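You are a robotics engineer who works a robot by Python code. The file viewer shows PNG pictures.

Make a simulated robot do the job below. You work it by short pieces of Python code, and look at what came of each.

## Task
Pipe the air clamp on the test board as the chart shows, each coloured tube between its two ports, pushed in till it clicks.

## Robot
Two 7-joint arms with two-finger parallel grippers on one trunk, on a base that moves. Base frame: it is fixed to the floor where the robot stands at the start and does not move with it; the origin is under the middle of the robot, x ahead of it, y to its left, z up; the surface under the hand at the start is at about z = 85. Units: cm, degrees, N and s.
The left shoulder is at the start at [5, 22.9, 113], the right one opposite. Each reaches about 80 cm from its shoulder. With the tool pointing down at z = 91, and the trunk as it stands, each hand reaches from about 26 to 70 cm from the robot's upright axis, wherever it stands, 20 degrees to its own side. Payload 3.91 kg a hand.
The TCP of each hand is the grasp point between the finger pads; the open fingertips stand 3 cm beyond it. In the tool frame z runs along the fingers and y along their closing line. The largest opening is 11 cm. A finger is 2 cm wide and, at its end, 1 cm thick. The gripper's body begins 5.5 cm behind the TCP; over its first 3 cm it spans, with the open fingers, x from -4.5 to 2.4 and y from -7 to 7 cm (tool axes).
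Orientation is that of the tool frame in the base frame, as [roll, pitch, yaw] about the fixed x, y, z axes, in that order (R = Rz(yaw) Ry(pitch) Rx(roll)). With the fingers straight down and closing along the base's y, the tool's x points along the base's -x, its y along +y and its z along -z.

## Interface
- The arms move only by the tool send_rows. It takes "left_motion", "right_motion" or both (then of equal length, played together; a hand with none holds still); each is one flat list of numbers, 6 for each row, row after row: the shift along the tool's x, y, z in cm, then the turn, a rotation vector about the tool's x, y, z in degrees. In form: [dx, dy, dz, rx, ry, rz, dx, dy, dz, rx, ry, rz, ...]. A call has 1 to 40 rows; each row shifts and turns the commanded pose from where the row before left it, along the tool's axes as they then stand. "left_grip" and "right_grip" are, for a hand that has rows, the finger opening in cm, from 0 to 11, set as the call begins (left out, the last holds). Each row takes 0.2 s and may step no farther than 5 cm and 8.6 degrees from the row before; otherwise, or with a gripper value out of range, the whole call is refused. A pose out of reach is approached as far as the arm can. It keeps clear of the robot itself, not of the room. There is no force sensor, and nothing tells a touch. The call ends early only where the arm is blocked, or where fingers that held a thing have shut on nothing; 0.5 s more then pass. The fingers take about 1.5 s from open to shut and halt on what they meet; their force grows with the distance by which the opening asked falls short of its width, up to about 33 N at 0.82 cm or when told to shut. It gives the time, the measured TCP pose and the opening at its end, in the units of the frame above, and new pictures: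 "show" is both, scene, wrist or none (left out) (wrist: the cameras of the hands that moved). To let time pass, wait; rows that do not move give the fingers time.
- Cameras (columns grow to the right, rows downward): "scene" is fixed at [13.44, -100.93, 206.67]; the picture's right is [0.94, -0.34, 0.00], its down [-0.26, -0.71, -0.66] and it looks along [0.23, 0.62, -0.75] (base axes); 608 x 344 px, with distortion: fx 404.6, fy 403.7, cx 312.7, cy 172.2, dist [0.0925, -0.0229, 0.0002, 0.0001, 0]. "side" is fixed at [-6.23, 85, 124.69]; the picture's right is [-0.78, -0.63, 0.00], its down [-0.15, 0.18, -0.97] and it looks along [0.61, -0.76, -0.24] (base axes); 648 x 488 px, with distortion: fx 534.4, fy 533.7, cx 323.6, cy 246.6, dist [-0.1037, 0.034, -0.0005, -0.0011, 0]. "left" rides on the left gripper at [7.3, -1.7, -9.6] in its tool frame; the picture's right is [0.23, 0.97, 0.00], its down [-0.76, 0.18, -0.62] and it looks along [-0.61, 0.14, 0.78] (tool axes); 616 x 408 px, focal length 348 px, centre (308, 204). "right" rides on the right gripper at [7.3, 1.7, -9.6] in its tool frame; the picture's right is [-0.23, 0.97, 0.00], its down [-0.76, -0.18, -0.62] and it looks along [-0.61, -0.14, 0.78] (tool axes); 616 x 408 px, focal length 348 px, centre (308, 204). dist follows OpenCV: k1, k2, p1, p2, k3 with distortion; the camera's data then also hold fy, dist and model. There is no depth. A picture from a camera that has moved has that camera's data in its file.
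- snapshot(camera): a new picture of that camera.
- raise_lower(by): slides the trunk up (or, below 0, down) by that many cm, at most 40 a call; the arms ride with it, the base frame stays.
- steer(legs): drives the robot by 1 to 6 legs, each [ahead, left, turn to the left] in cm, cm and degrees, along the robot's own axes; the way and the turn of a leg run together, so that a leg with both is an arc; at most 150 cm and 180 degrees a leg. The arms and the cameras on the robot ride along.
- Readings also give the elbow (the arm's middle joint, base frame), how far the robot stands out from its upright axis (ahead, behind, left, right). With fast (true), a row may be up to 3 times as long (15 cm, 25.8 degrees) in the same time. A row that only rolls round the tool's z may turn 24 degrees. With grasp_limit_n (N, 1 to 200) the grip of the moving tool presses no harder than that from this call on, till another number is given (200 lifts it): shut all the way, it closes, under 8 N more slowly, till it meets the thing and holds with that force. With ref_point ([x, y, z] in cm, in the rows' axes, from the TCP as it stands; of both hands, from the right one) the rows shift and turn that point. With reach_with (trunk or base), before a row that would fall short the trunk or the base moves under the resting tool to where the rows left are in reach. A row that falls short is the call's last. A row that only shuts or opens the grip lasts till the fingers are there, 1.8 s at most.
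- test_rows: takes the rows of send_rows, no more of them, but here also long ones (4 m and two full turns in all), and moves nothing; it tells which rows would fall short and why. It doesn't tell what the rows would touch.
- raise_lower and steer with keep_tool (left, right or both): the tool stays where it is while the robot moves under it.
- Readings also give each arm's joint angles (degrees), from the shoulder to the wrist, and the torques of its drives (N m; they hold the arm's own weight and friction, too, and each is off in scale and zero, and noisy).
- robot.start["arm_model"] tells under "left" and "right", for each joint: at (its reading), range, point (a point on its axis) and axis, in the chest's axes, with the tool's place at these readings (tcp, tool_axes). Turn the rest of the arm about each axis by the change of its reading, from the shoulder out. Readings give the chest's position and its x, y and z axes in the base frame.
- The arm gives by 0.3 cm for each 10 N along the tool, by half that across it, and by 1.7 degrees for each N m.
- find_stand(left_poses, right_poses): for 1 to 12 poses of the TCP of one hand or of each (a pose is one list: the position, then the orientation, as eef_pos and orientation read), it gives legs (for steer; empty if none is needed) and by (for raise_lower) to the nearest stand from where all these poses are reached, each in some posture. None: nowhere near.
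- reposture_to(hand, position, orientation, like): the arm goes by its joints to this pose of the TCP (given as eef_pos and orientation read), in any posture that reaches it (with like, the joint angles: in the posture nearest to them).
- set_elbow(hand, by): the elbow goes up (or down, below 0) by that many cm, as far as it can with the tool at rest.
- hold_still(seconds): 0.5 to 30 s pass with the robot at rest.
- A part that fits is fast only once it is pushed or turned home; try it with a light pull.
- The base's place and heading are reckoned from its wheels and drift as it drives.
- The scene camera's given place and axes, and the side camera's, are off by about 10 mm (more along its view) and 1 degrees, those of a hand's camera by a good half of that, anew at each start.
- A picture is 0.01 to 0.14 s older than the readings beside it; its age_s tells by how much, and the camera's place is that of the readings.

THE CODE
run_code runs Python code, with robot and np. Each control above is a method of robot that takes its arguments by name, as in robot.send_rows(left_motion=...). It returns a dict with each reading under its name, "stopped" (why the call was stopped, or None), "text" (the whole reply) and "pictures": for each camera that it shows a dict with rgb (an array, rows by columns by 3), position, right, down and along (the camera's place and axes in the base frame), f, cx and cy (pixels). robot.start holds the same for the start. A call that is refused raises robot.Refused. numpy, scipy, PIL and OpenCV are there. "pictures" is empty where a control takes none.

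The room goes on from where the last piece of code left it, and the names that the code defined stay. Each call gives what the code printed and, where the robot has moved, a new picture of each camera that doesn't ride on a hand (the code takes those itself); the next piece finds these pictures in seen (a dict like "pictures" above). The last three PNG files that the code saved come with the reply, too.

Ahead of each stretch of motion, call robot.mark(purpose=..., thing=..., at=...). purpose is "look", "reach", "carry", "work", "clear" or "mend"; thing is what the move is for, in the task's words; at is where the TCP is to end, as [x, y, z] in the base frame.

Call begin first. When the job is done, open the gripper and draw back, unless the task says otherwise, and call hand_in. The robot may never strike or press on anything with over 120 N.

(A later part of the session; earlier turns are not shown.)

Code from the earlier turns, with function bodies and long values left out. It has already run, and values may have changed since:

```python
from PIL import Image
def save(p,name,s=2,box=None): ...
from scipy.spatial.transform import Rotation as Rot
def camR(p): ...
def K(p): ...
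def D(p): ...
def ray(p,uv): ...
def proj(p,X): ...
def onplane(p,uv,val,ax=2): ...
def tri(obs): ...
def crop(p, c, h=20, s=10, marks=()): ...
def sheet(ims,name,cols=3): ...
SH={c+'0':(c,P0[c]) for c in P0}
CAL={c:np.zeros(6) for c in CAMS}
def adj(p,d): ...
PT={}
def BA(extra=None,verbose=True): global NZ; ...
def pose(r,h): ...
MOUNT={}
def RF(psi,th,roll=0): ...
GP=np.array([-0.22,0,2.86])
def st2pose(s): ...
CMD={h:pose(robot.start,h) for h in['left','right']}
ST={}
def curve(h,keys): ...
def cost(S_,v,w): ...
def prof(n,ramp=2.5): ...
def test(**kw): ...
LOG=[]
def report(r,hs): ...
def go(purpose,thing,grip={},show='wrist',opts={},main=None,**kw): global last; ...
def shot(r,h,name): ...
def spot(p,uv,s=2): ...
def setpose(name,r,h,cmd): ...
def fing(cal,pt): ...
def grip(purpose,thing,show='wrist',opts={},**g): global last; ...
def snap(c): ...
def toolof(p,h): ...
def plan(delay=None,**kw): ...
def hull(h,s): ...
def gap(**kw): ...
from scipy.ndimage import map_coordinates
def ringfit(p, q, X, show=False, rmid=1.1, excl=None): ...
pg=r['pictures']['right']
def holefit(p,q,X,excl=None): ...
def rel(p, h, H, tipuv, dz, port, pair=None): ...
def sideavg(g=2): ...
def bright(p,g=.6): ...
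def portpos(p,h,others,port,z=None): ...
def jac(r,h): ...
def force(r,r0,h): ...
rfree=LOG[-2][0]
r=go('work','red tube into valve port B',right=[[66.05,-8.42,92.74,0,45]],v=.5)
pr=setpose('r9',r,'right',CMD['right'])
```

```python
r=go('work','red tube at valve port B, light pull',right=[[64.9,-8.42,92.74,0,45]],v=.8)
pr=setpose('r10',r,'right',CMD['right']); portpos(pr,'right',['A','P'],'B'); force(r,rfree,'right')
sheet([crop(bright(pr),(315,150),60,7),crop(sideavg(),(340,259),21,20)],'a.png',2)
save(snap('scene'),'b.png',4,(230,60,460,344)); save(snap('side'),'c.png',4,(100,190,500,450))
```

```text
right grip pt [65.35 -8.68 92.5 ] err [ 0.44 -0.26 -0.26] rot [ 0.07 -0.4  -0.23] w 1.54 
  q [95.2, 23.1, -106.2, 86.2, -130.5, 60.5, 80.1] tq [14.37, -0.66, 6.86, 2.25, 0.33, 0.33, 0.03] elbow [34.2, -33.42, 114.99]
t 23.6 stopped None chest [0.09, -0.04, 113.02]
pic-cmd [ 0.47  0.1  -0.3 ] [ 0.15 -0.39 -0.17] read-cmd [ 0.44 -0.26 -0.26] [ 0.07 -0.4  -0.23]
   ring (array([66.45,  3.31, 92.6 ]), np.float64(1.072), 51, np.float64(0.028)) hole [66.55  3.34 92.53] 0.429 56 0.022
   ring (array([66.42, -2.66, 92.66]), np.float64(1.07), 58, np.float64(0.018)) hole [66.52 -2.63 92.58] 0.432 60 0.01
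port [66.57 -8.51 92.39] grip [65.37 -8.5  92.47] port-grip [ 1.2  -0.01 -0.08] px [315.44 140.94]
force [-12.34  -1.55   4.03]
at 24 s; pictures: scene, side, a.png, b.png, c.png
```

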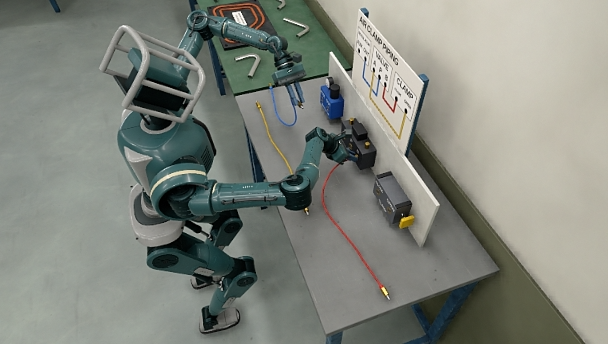

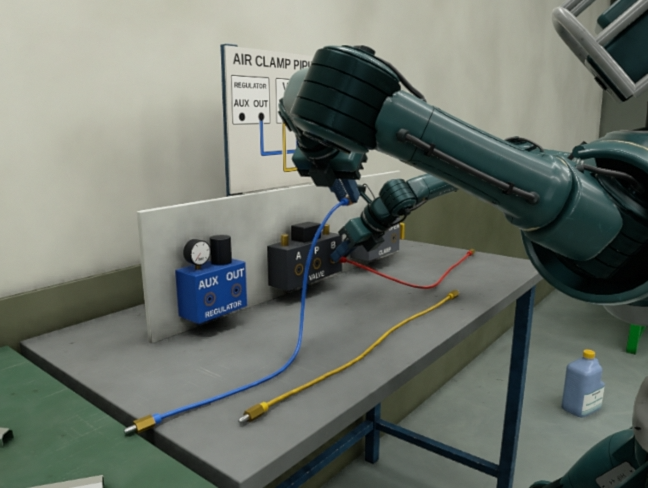

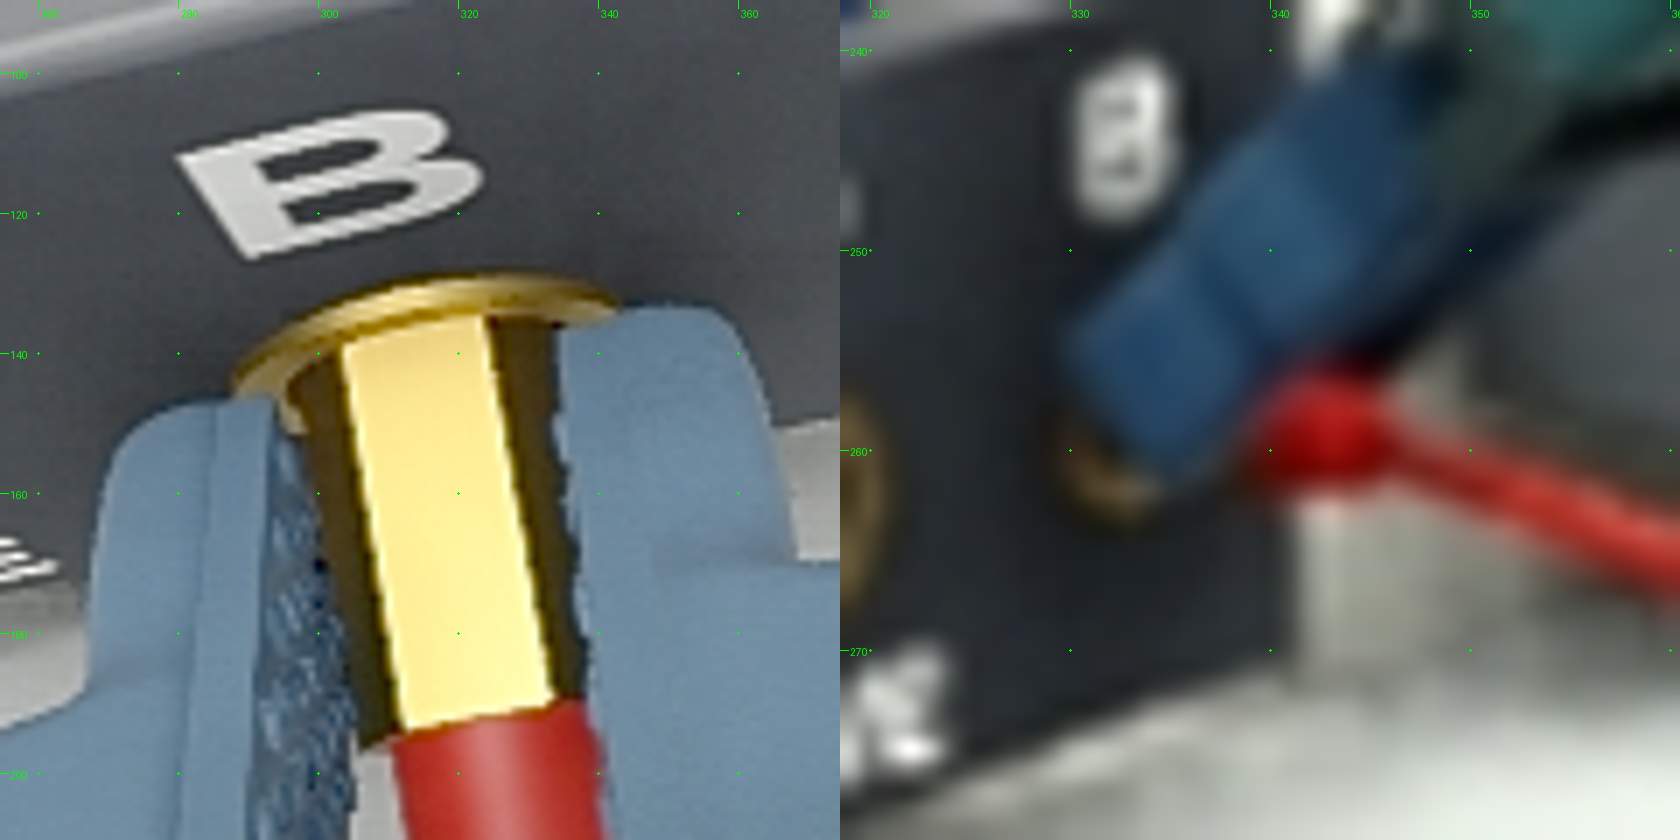

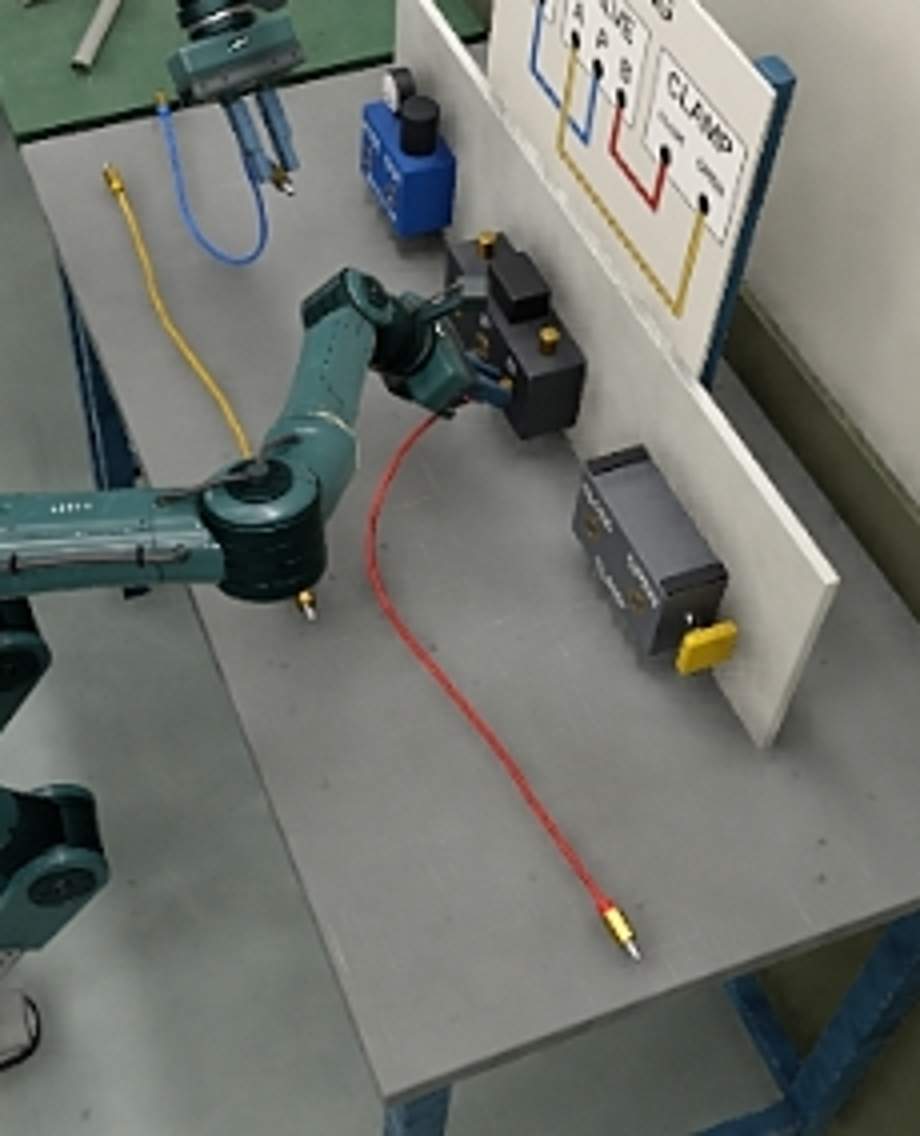

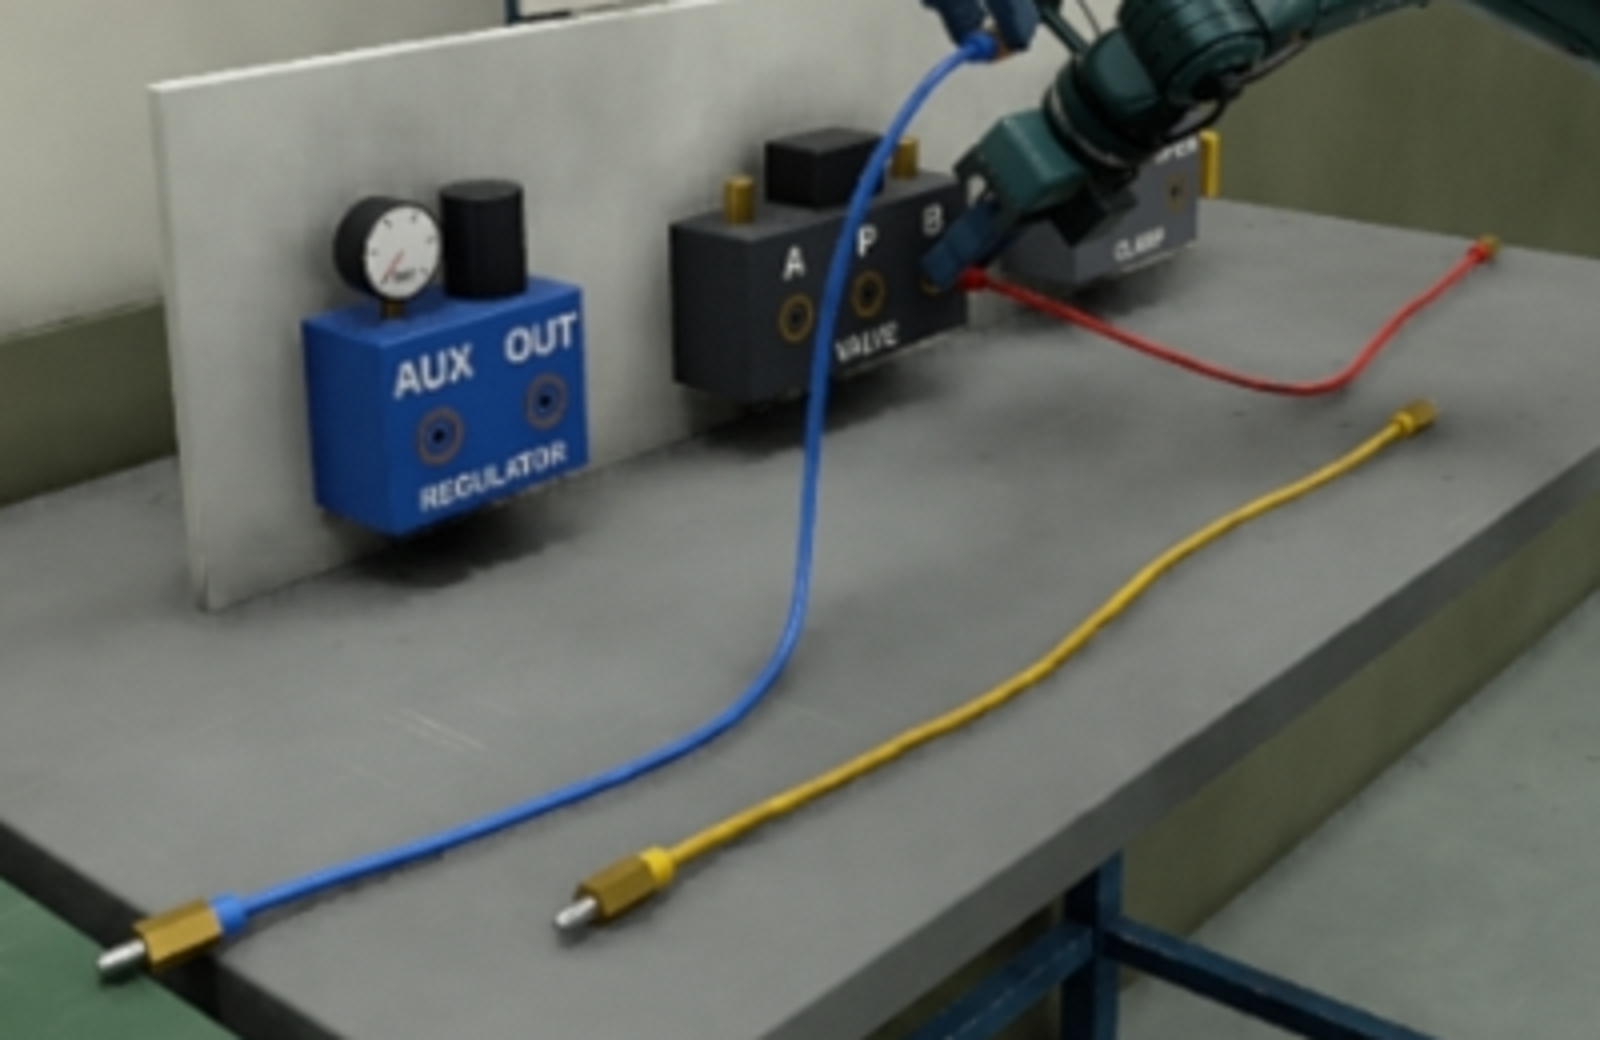

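```python
for th in(45,40,35):
    test(right=[[61,-8.5,97,0,45],[46,-17,98,-65,th],[41.75,-20,85.8,-90,th]])
test(right=[[61,-8.5,97,0,45],[53,-45,98,-65,45],[53.8,-58,85.8,-85,45]])
test(left=[[54,0,99,-25,45],[62.6,-2.6,92.5,0,45],[66,-2.6,92.5,0,45]])
for th in(45,35):
    test(left=[[60,-2.6,95,0,45],[41,41.7,85.8,90,th]],v=10,w=20)
test(left=[[60,-2.6,95,0,45],[50,47,85.8,90,45]],v=10,w=20)
```

```text
17 rows every row is in reach
17 rows every row is in reach
17 rows every row is in reach
20 rows every row is in reach
15 rows left hand would fall short: row 11, 12, 13, 14, 15 (row 11: the arm would meet the other arm; short by 2.4 cm and 6.0 degrees; the last pose is in reach with the trunk moved by -10.0 cm; with reach_with the robot looks for a place from which the rows are in reach)
13 rows left hand would fall short: row 5, 6, 7, 8 (row 5: the arm would meet the other arm; short by 3.4 cm and 17.0 degrees; another posture of the arm reaches the last pose; with reach_with the robot looks for a place from which the rows are in reach)
13 rows left hand would fall short: row 5, 6, 7, 8 (row 5: the arm would meet the other arm; short by 3.5 cm and 18.0 degrees; another posture of the arm reaches the last pose; with reach_with the robot looks for a place from which the rows are in reach)
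13 rows left hand would fall short: row 4, 5, 6, 7, 8 (row 4: the arm would meet the other arm; short by 0.3 cm and 1.0 degrees; another posture of the arm reaches the last pose; with reach_with the robot looks for a place from which the rows are in reach)
at 24 s; pictures: scene, side
```

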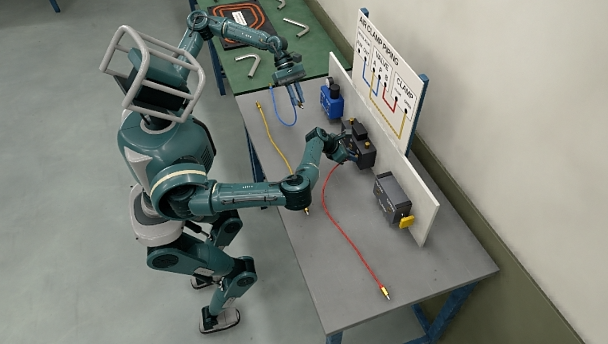

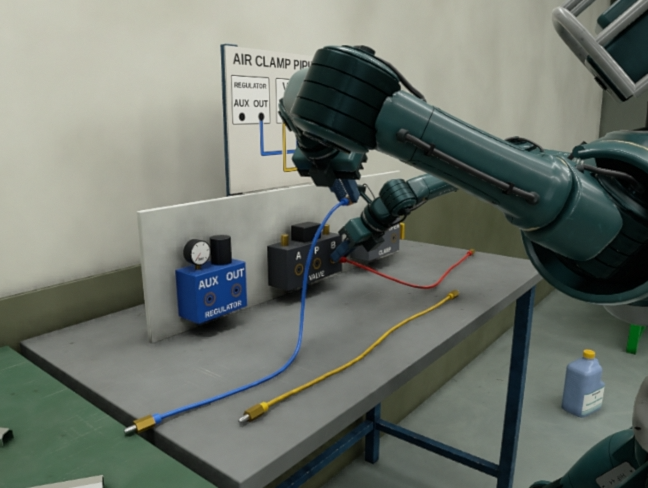

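```python
kw=dict(right=[[62.3,-8.6,95.6,0,45],[52,-16,98.5,-10,45],[44,-21,97,-35,45]],left=[[52.5,0.5,101,-42,45],[58.5,-2.6,93.8,-5,45],[62.8,-2.62,92.7,0,45]],delay={'left':4})
gap(**kw);test(**kw)
def rect(p,h,up=.6,s=.02):
    q=adj(MOUNT[h],CAL[h]); R=RF(0,45); xs=np.arange(3.3,-3.3,-s); ys=np.arange(1.4,-1.4,-s)
    W=np.stack([*np.meshgrid(xs,ys,indexing='ij'),np.full((len(xs),len(ys)),up)],-1).reshape(-1,3)@R+GP
    uv=proj(q,W); im=np.stack([map_coordinates(p['rgb'][...,c].astype(float),uv[:,::-1].T,order=3) for c in range(3)],-1).reshape(len(xs),len(ys),3)
    return np.clip(im,0,255),xs,ys
def plugedges(p,h):
    im,xs,ys=rect(p,h); out=[]
    for x0,band in((1.18,np.abs(ys+.08)<.25),(-1.2,np.abs(ys+.08)<.25),(-2.2,(np.abs(ys+.08)>.38)&(np.abs(ys+.08)<.55))):
        pr_=im[:,band].mean(1); g=np.linalg.norm(np.gradient(pr_,axis=0),axis=1)*(np.abs(xs-x0)<.35); w=np.maximum(g-.5*g.max(),0); out.append(w@xs/w.sum())
    for y0 in(.35,-.5):
        pr_=im[np.abs(xs)<.9].mean(0); g=np.linalg.norm(np.gradient(pr_,axis=0),axis=1)*(np.abs(ys-y0)<.2); w=np.maximum(g-.5*g.max(),0); out.append(w@ys/w.sum())
    Hc=(RF(0,45)@(adj(MOUNT[h],CAL[h])['position']-GP))[2]-.6; k=2.4/(out[0]-out[1])
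    print(h,'edges',np.round(out,3).tolist(),'len %.3f %.3f width %.3f'%(out[0]-out[1],out[0]-out[2],out[3]-out[4]),'top above GP %.2f'%(.6-Hc*(k-1)))
    return Image.fromarray(im.astype(np.uint8)).resize((280,660))
sheet([plugedges(pg,'right'),plugedges(SH['r2'][1],'right'),plugedges(SH['r3'][1],'right'),plugedges(SH['l2'][1],'left'),plugedges(SH['l3'][1],'left'),plugedges(SH['l4'][1],'left')],'a.png',6)
```

```text
gap [11.  9.  9. 10. 11. 12. 13. 13. 11. 10.  9.  7.  6.  5.  4.  4.  5.  5.]
18 rows every row is in reach
right edges [1.31, -1.122, -2.15, 0.439, -0.444] len 2.432 3.460 width 0.883 top above GP 0.78
right edges [1.331, -1.096, -2.106, 0.53, -0.349] len 2.427 3.437 width 0.880 top above GP 0.76
right edges [1.289, -1.13, -2.171, 0.437, -0.436] len 2.419 3.460 width 0.873 top above GP 0.71
left edges [1.036, -1.377, -2.35, 0.472, -0.413] len 2.412 3.385 width 0.885 top above GP 0.67
left edges [1.063, -1.341, -2.326, 0.462, -0.417] len 2.404 3.389 width 0.879 top above GP 0.63
left edges [1.07, -1.345, -2.322, 0.464, -0.42] len 2.415 3.392 width 0.884 top above GP 0.68
at 24 s; pictures: scene, side, a.png
```

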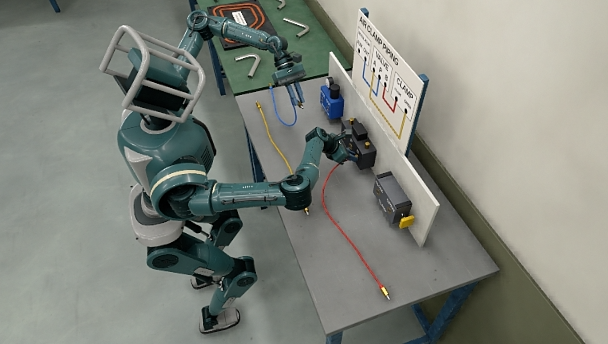

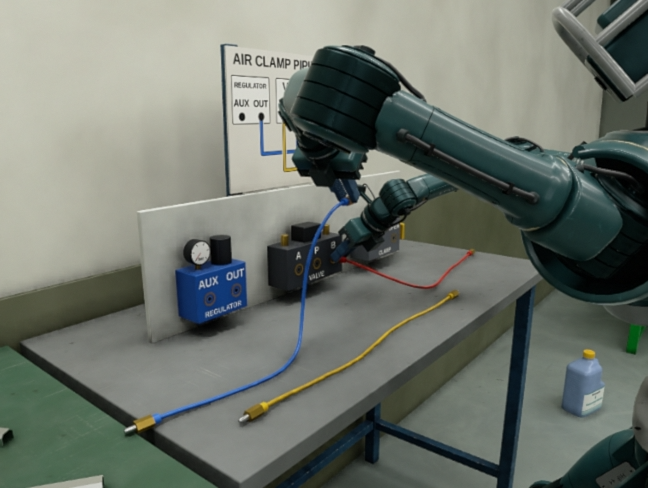

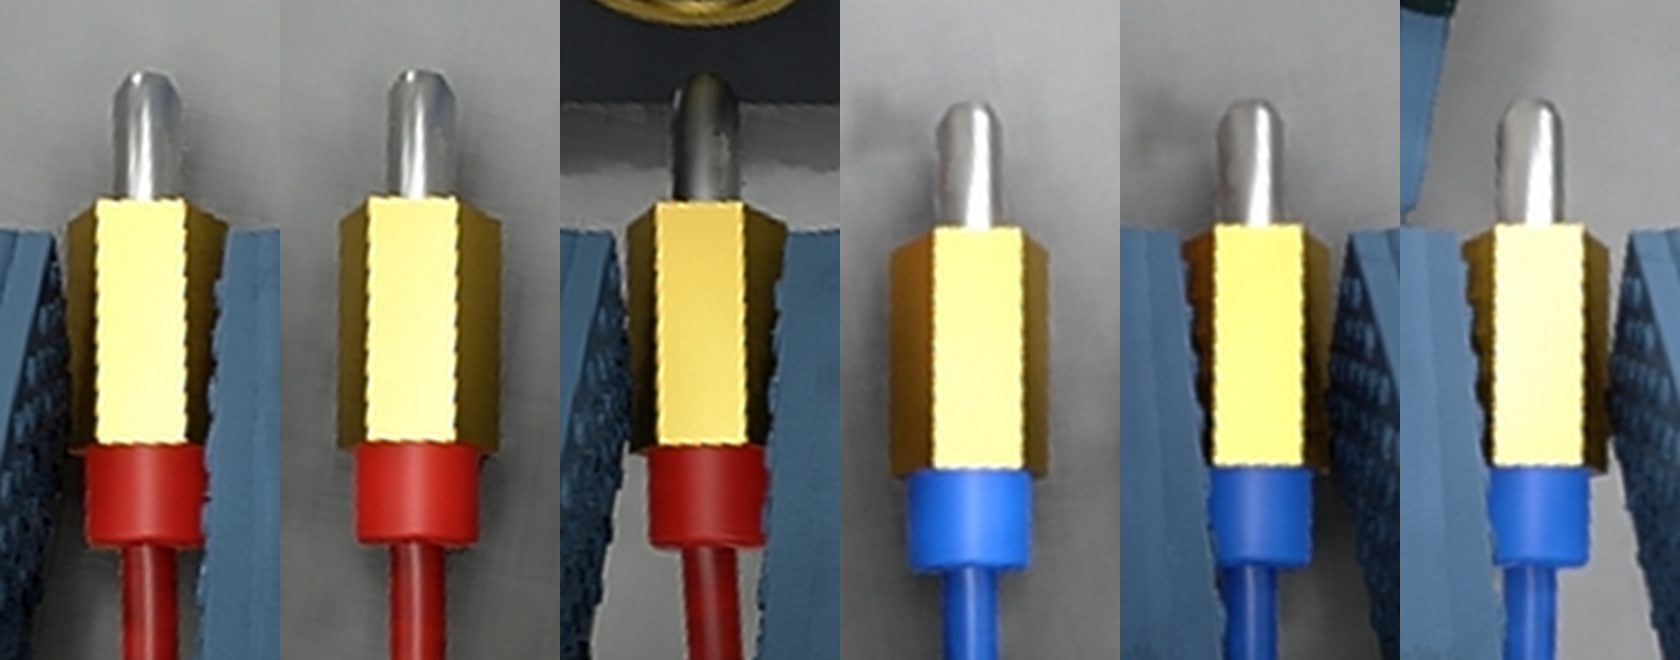

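```python
r=go('clear','red tube at valve port B',grip={'right':3.8},right=[[64.9,-8.45,92.74,0,45]],n=1,show='none')
kw['right']=[[62.3,-8.6,95.6,0,45],[52,-18,98.5,-10,45],[44,-24.5,97,-32,45]]; kw['delay']={'left':3}
gap(**kw)
r=go('carry','blue tube to valve port P',main='left',**kw)
pl=setpose('l5',r,'left',CMD['left']); pr=setpose('r11',r,'right',CMD['right']); lfree=r
save(pl,'a.png',2)
portpos(pl,'left',['A','P'],'P'); plugedges(pl,'left')
sheet([crop(bright(pl),(315,125),60,7),crop(sideavg(),(326,264),21,20)],'b.png',2)
```

```text
right grip pt [64.88 -8.72 92.77] err [-0.02 -0.27  0.03] rot [ 0.28 -0.   -0.22] w 3.75 
  q [95.3, 23.4, -106.1, 86.8, -130.0, 60.8, 80.1] tq [14.38, -0.55, 6.32, -1.02, -0.62, -0.09, -0.01] elbow [34.08, -33.3, 114.97]
t 24.4 stopped None chest [0.04, 0.03, 113.1]
gap [11.  9.  9. 10. 11. 12. 13. 13. 12. 12. 11.  9.  8.  7.  8.  8.  9.]
right grip pt [ 43.73 -24.62  96.98] err [-0.28 -0.11 -0.03] rot [-0.1  -0.29 -0.23] w 3.75 
  q [105.8, 50.3, -107.8, 136.1, -127.4, 99.9, 116.6] tq [9.4, -0.62, 5.06, -0.92, -0.61, 0.29, -0.02] elbow [25.67, -45.63, 117.75]
left grip pt [62.89 -2.68 92.58] err [ 0.09 -0.05 -0.13] rot [-0.21 -0.2  -0.01] w 1.55 
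  q [97.7, 5.0, -109.7, 78.2, -126.0, 64.1, 88.5] tq [15.95, 1.17, 5.56, -0.99, -0.82, -0.2, -0.02] elbow [35.89, 23.72, 116.57]
t 29.0 stopped None chest [-0.01, -0.12, 112.92]
pic-cmd [ 0.1   0.06 -0.06] [-0.04 -0.19 -0.06] read-cmd [ 0.09 -0.05 -0.13] [-0.21 -0.2  -0.01]
pic-cmd [-0.43  0.02 -0.27] [-0.03 -0.34 -0.17] read-cmd [-0.28 -0.11 -0.03] [-0.1  -0.29 -0.23]
   ring (array([66.45,  3.43, 92.77]), np.float64(1.064), 60, np.float64(0.029)) hole [66.55  3.45 92.67] 0.436 60 0.006
   ring (array([66.42, -2.45, 92.82]), np.float64(1.059), 60, np.float64(0.032)) hole [66.52 -2.46 92.7 ] 0.435 60 0.006
port [66.64 -2.49 92.47] grip [62.9  -2.62 92.61] port-grip [ 3.74  0.13 -0.14] px [318.71  81.16]
left edges [1.042, -1.36, -2.369, 0.46, -0.416] len 2.402 3.411 width 0.876 top above GP 0.61
at 29 s; pictures: scene, side, a.png, b.png
```

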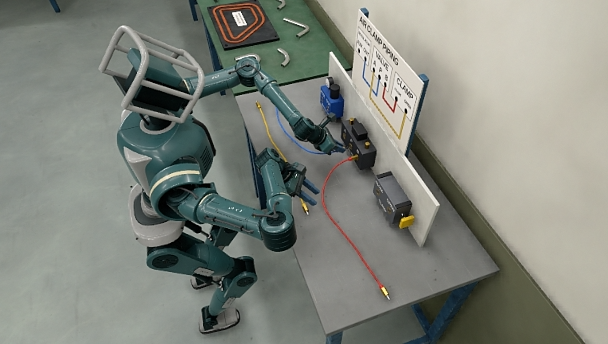

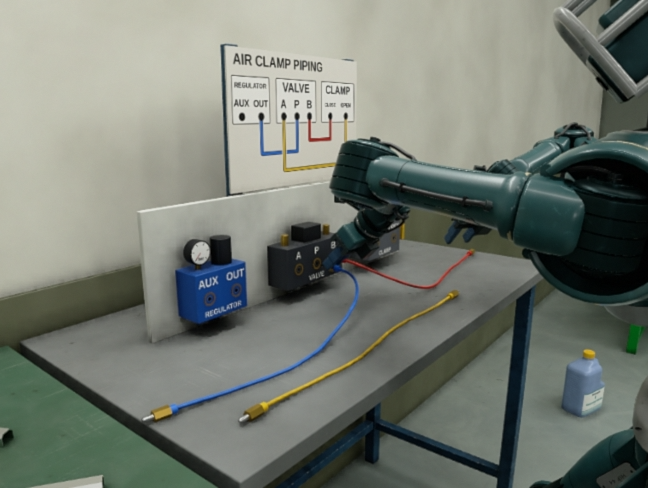

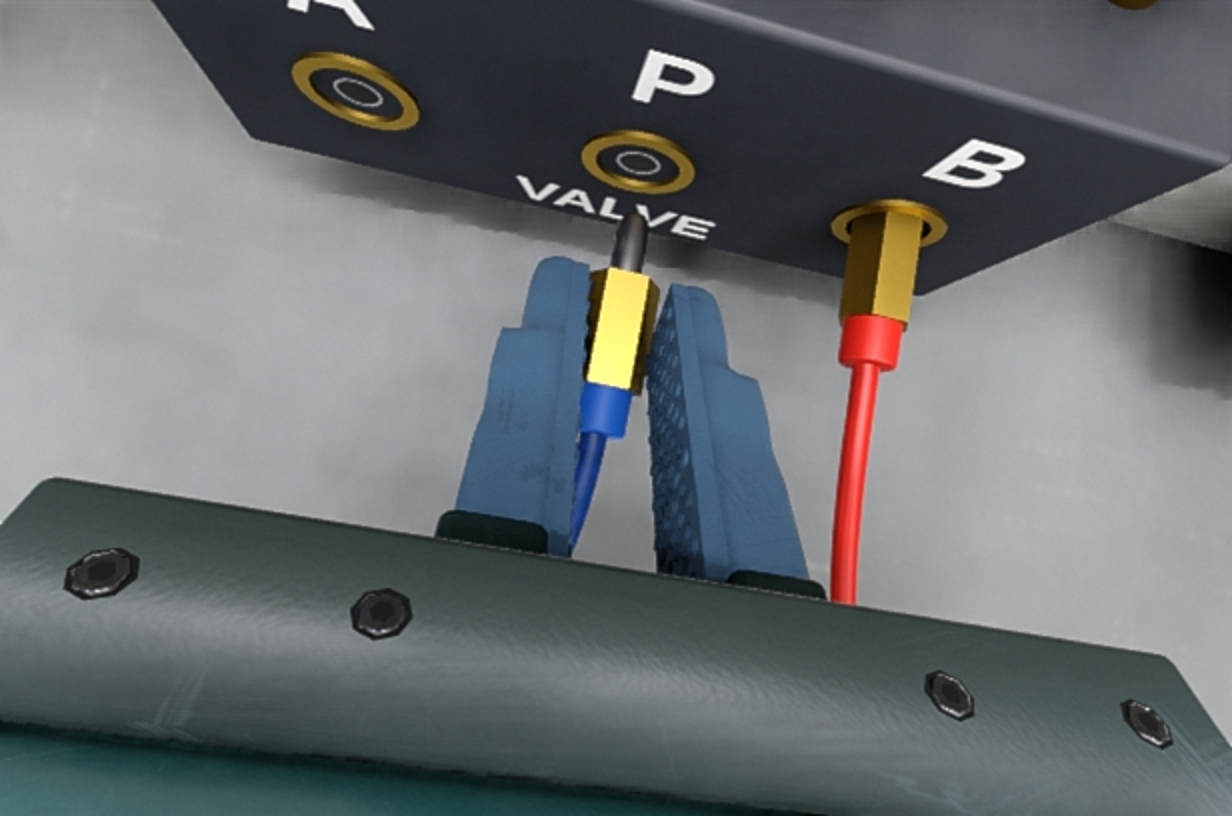

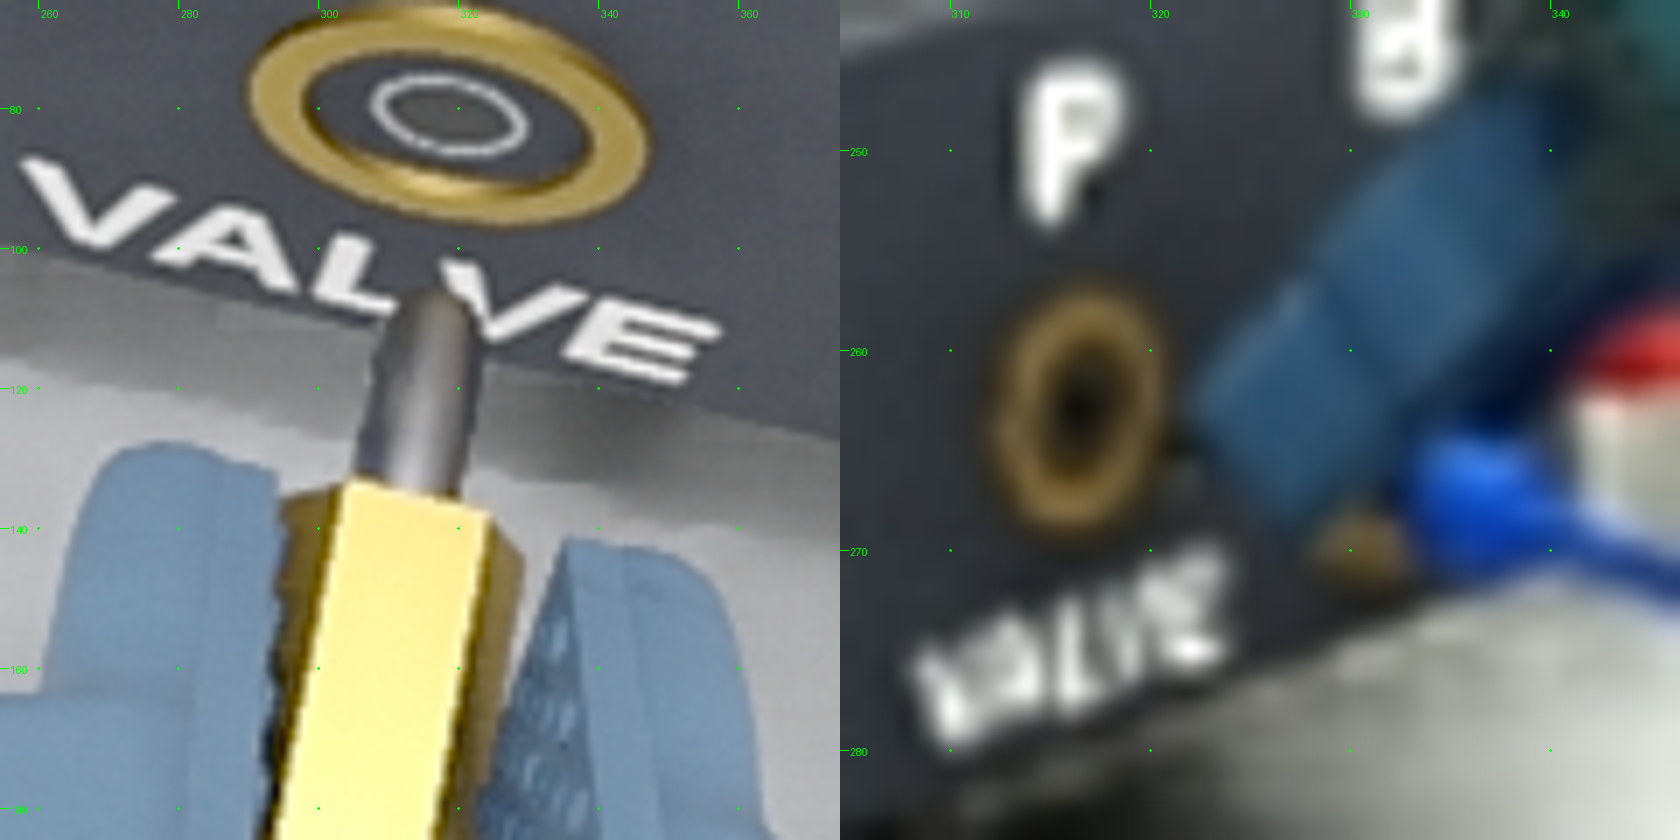

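```python
def step(h,d,first=None): 
    s=ST[h]; k=[s+np.r_[d,0,0]]
    if first is not None: k=[s+np.r_[first,d[1],d[2],0,0]]+k
    return {h:k}
r=go('work','blue tube into valve port P',v=.6,**step('left',[1.1,.15,.28],.5))
pl=setpose('l6',r,'left',CMD['left']); force(r,lfree,'left')
def look(p,h,uv,ex=None):
    sheet([crop(sideavg(),uv,21,20),crop(bright(p,.5),(313,112),21,20)],'a.png',2)
look(pl,'left',(326,264))
```

```text
left grip pt [63.99 -2.7  92.95] err [ 0.09 -0.22 -0.04] rot [-0.21 -0.1  -0.11] w 1.55 
  q [97.5, 4.7, -109.2, 75.5, -125.0, 63.0, 86.1] tq [16.6, 1.41, 5.77, -1.42, -0.68, -0.04, -0.05] elbow [35.88, 23.56, 116.3]
t 30.1 stopped None chest [-0.02, -0.12, 112.92]
pic-cmd [ 0.04  0.02 -0.01] [-0.09 -0.1  -0.17] read-cmd [ 0.09 -0.22 -0.04] [-0.21 -0.1  -0.11]
force [-1.    0.87  1.03]
at 30 s; pictures: scene, side, a.png
```

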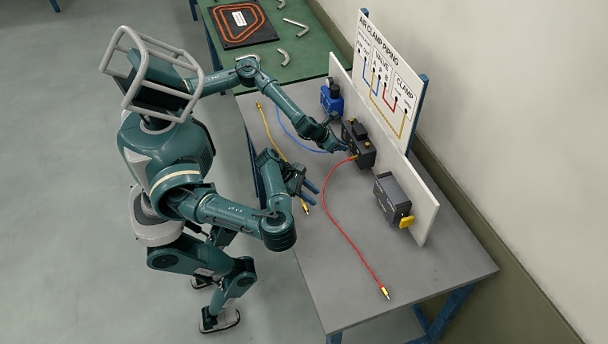

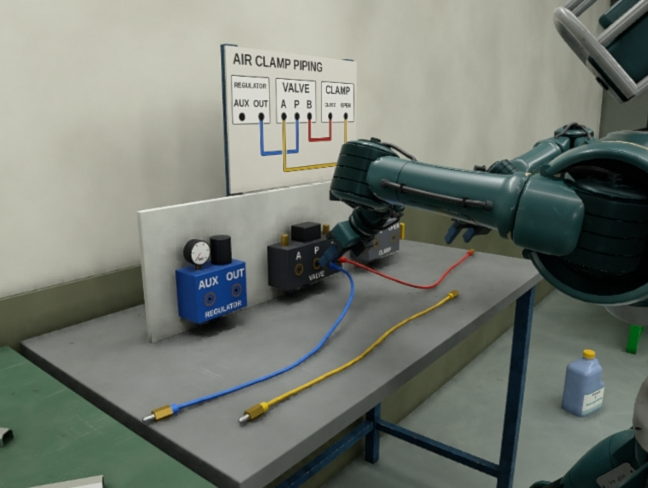

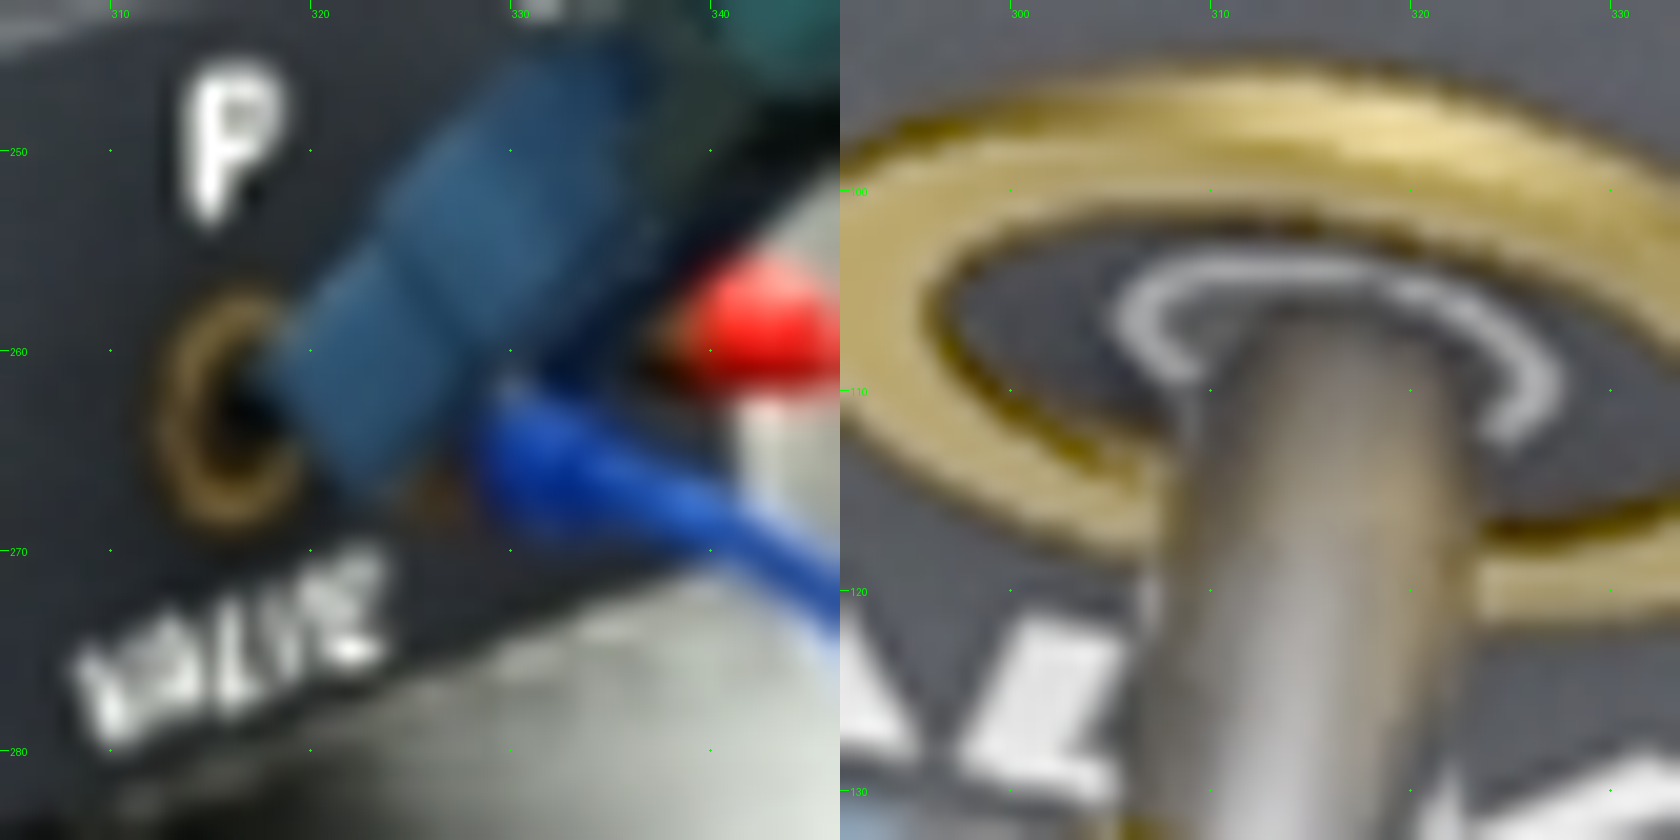

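```python
lfree=r
r=go('work','blue tube into valve port P',v=.5,**step('left',[2.15,0,-.03]))
pl=setpose('l7',r,'left',CMD['left']); force(r,lfree,'left')
sheet([crop(bright(pl),(370,150),110,7)],'a.png',1)
```

```text
left grip pt [65.63 -2.62 92.66] err [-0.39 -0.14 -0.27] rot [-0.14  0.7  -0.04] w 1.55 
  q [96.3, 3.1, -108.6, 69.7, -122.8, 61.3, 81.6] tq [19.17, 2.58, 5.92, -5.17, -2.56, -0.97, -0.03] elbow [35.79, 22.86, 115.79]
t 31.8 stopped None chest [-0.13, 0.06, 112.86]
pic-cmd [-0.52 -0.02 -0.13] [ 0.06  0.77 -0.1 ] read-cmd [-0.39 -0.14 -0.27] [-0.14  0.7  -0.04]
force [14.63 -3.13 -0.76]
at 32 s; pictures: scene, side, a.png
```

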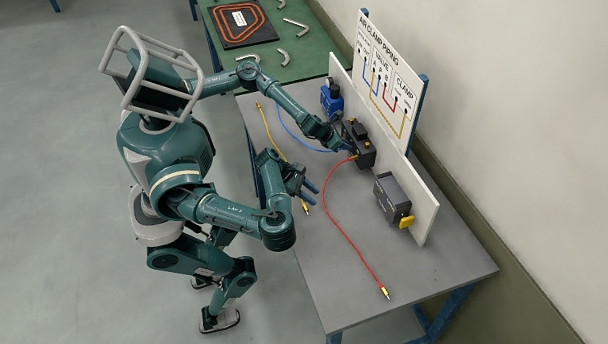

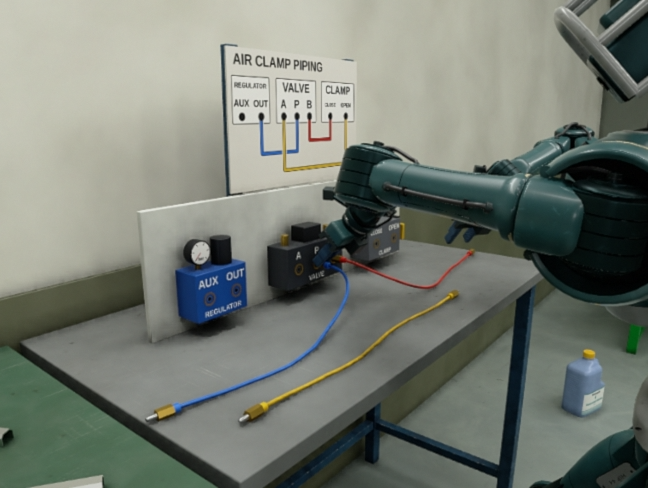

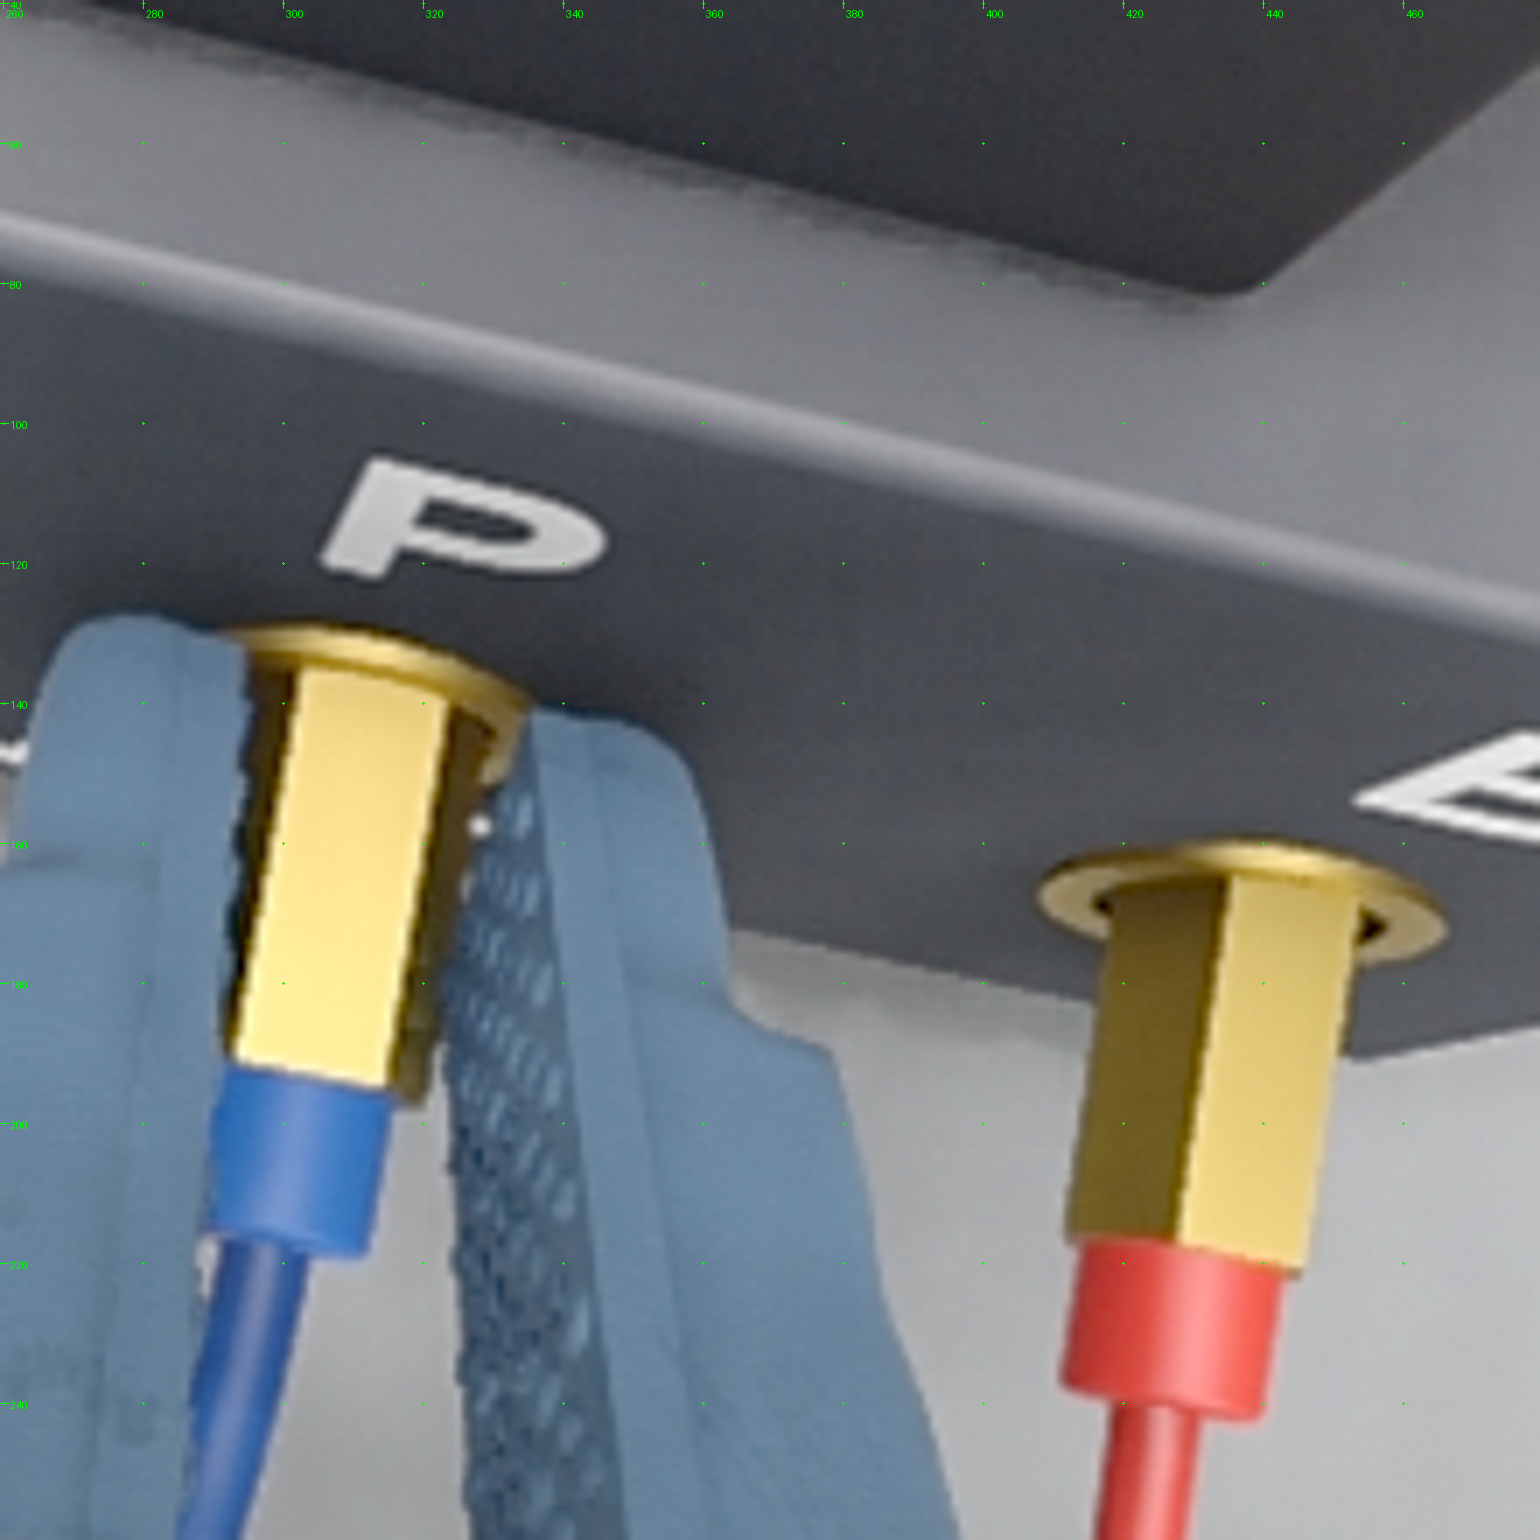

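```python
r=go('work','blue tube at valve port P, light pull',v=.8,**step('left',[-1.0,0,0]))
p_=setpose('l8',r,'left',CMD['left']); force(r,lfree,'left')
sheet([crop(bright(pl),(310,160),60,7),crop(bright(p_),(310,160),60,7)],'a.png',2)
S4=snap('side'); Sc=adj(S4,CAL['side'])
sheet([crop(S4,(253,411),20,16,marks=[proj(Sc,PT['yL'])]),crop(S4,(452,295),20,16,marks=[proj(Sc,PT['yR'])])],'b.png',2)
print(PT['yL'],PT['yR'],PT['yL_tip'])
kw=dict(left=[[62.5,-2.5,95.8,0,45],[51,15,99,35,45],[42,37,94,84,45],[41,41.3,89.7,89,45]],right=[[42.3,-21,94,-75,45],[41.75,-19.6,89.7,-90,45]],delay={'right':8})
gap(**kw);test(**kw)
kw2=dict(left=kw['left']+[[41,41.7,85.7,89,45]],right=kw['right']+[[41.75,-20,85.7,-90,45]],delay={'right':8}); test(**kw2)
```

```text
left grip pt [65.63 -2.6  92.68] err [ 0.58 -0.11 -0.28] rot [-0.35 -0.2  -0.25] w 1.55 
  q [96.5, 3.7, -108.8, 71.1, -124.3, 61.3, 83.1] tq [17.77, 1.08, 5.84, -0.98, -0.92, 0.21, -0.01] elbow [36.11, 23.16, 116.0]
t 32.5 stopped None chest [0.13, -0.09, 112.81]
pic-cmd [ 0.45 -0.14 -0.  ] [-0.15 -0.03 -0.26] read-cmd [ 0.58 -0.11 -0.28] [-0.35 -0.2  -0.25]
force [-2.02  0.99  2.46]
[40.92 41.8  85.95] [ 41.7  -20.    85.91] [41.01 44.39 85.92]
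gap [10.  9.  8.  9. 10. 11. 13. 15. 16. 16. 16. 16. 17. 19. 21. 23. 24. 25.]
18 rows every row is in reach
20 rows every row is in reach
at 32 s; pictures: scene, side, a.png, b.png
```

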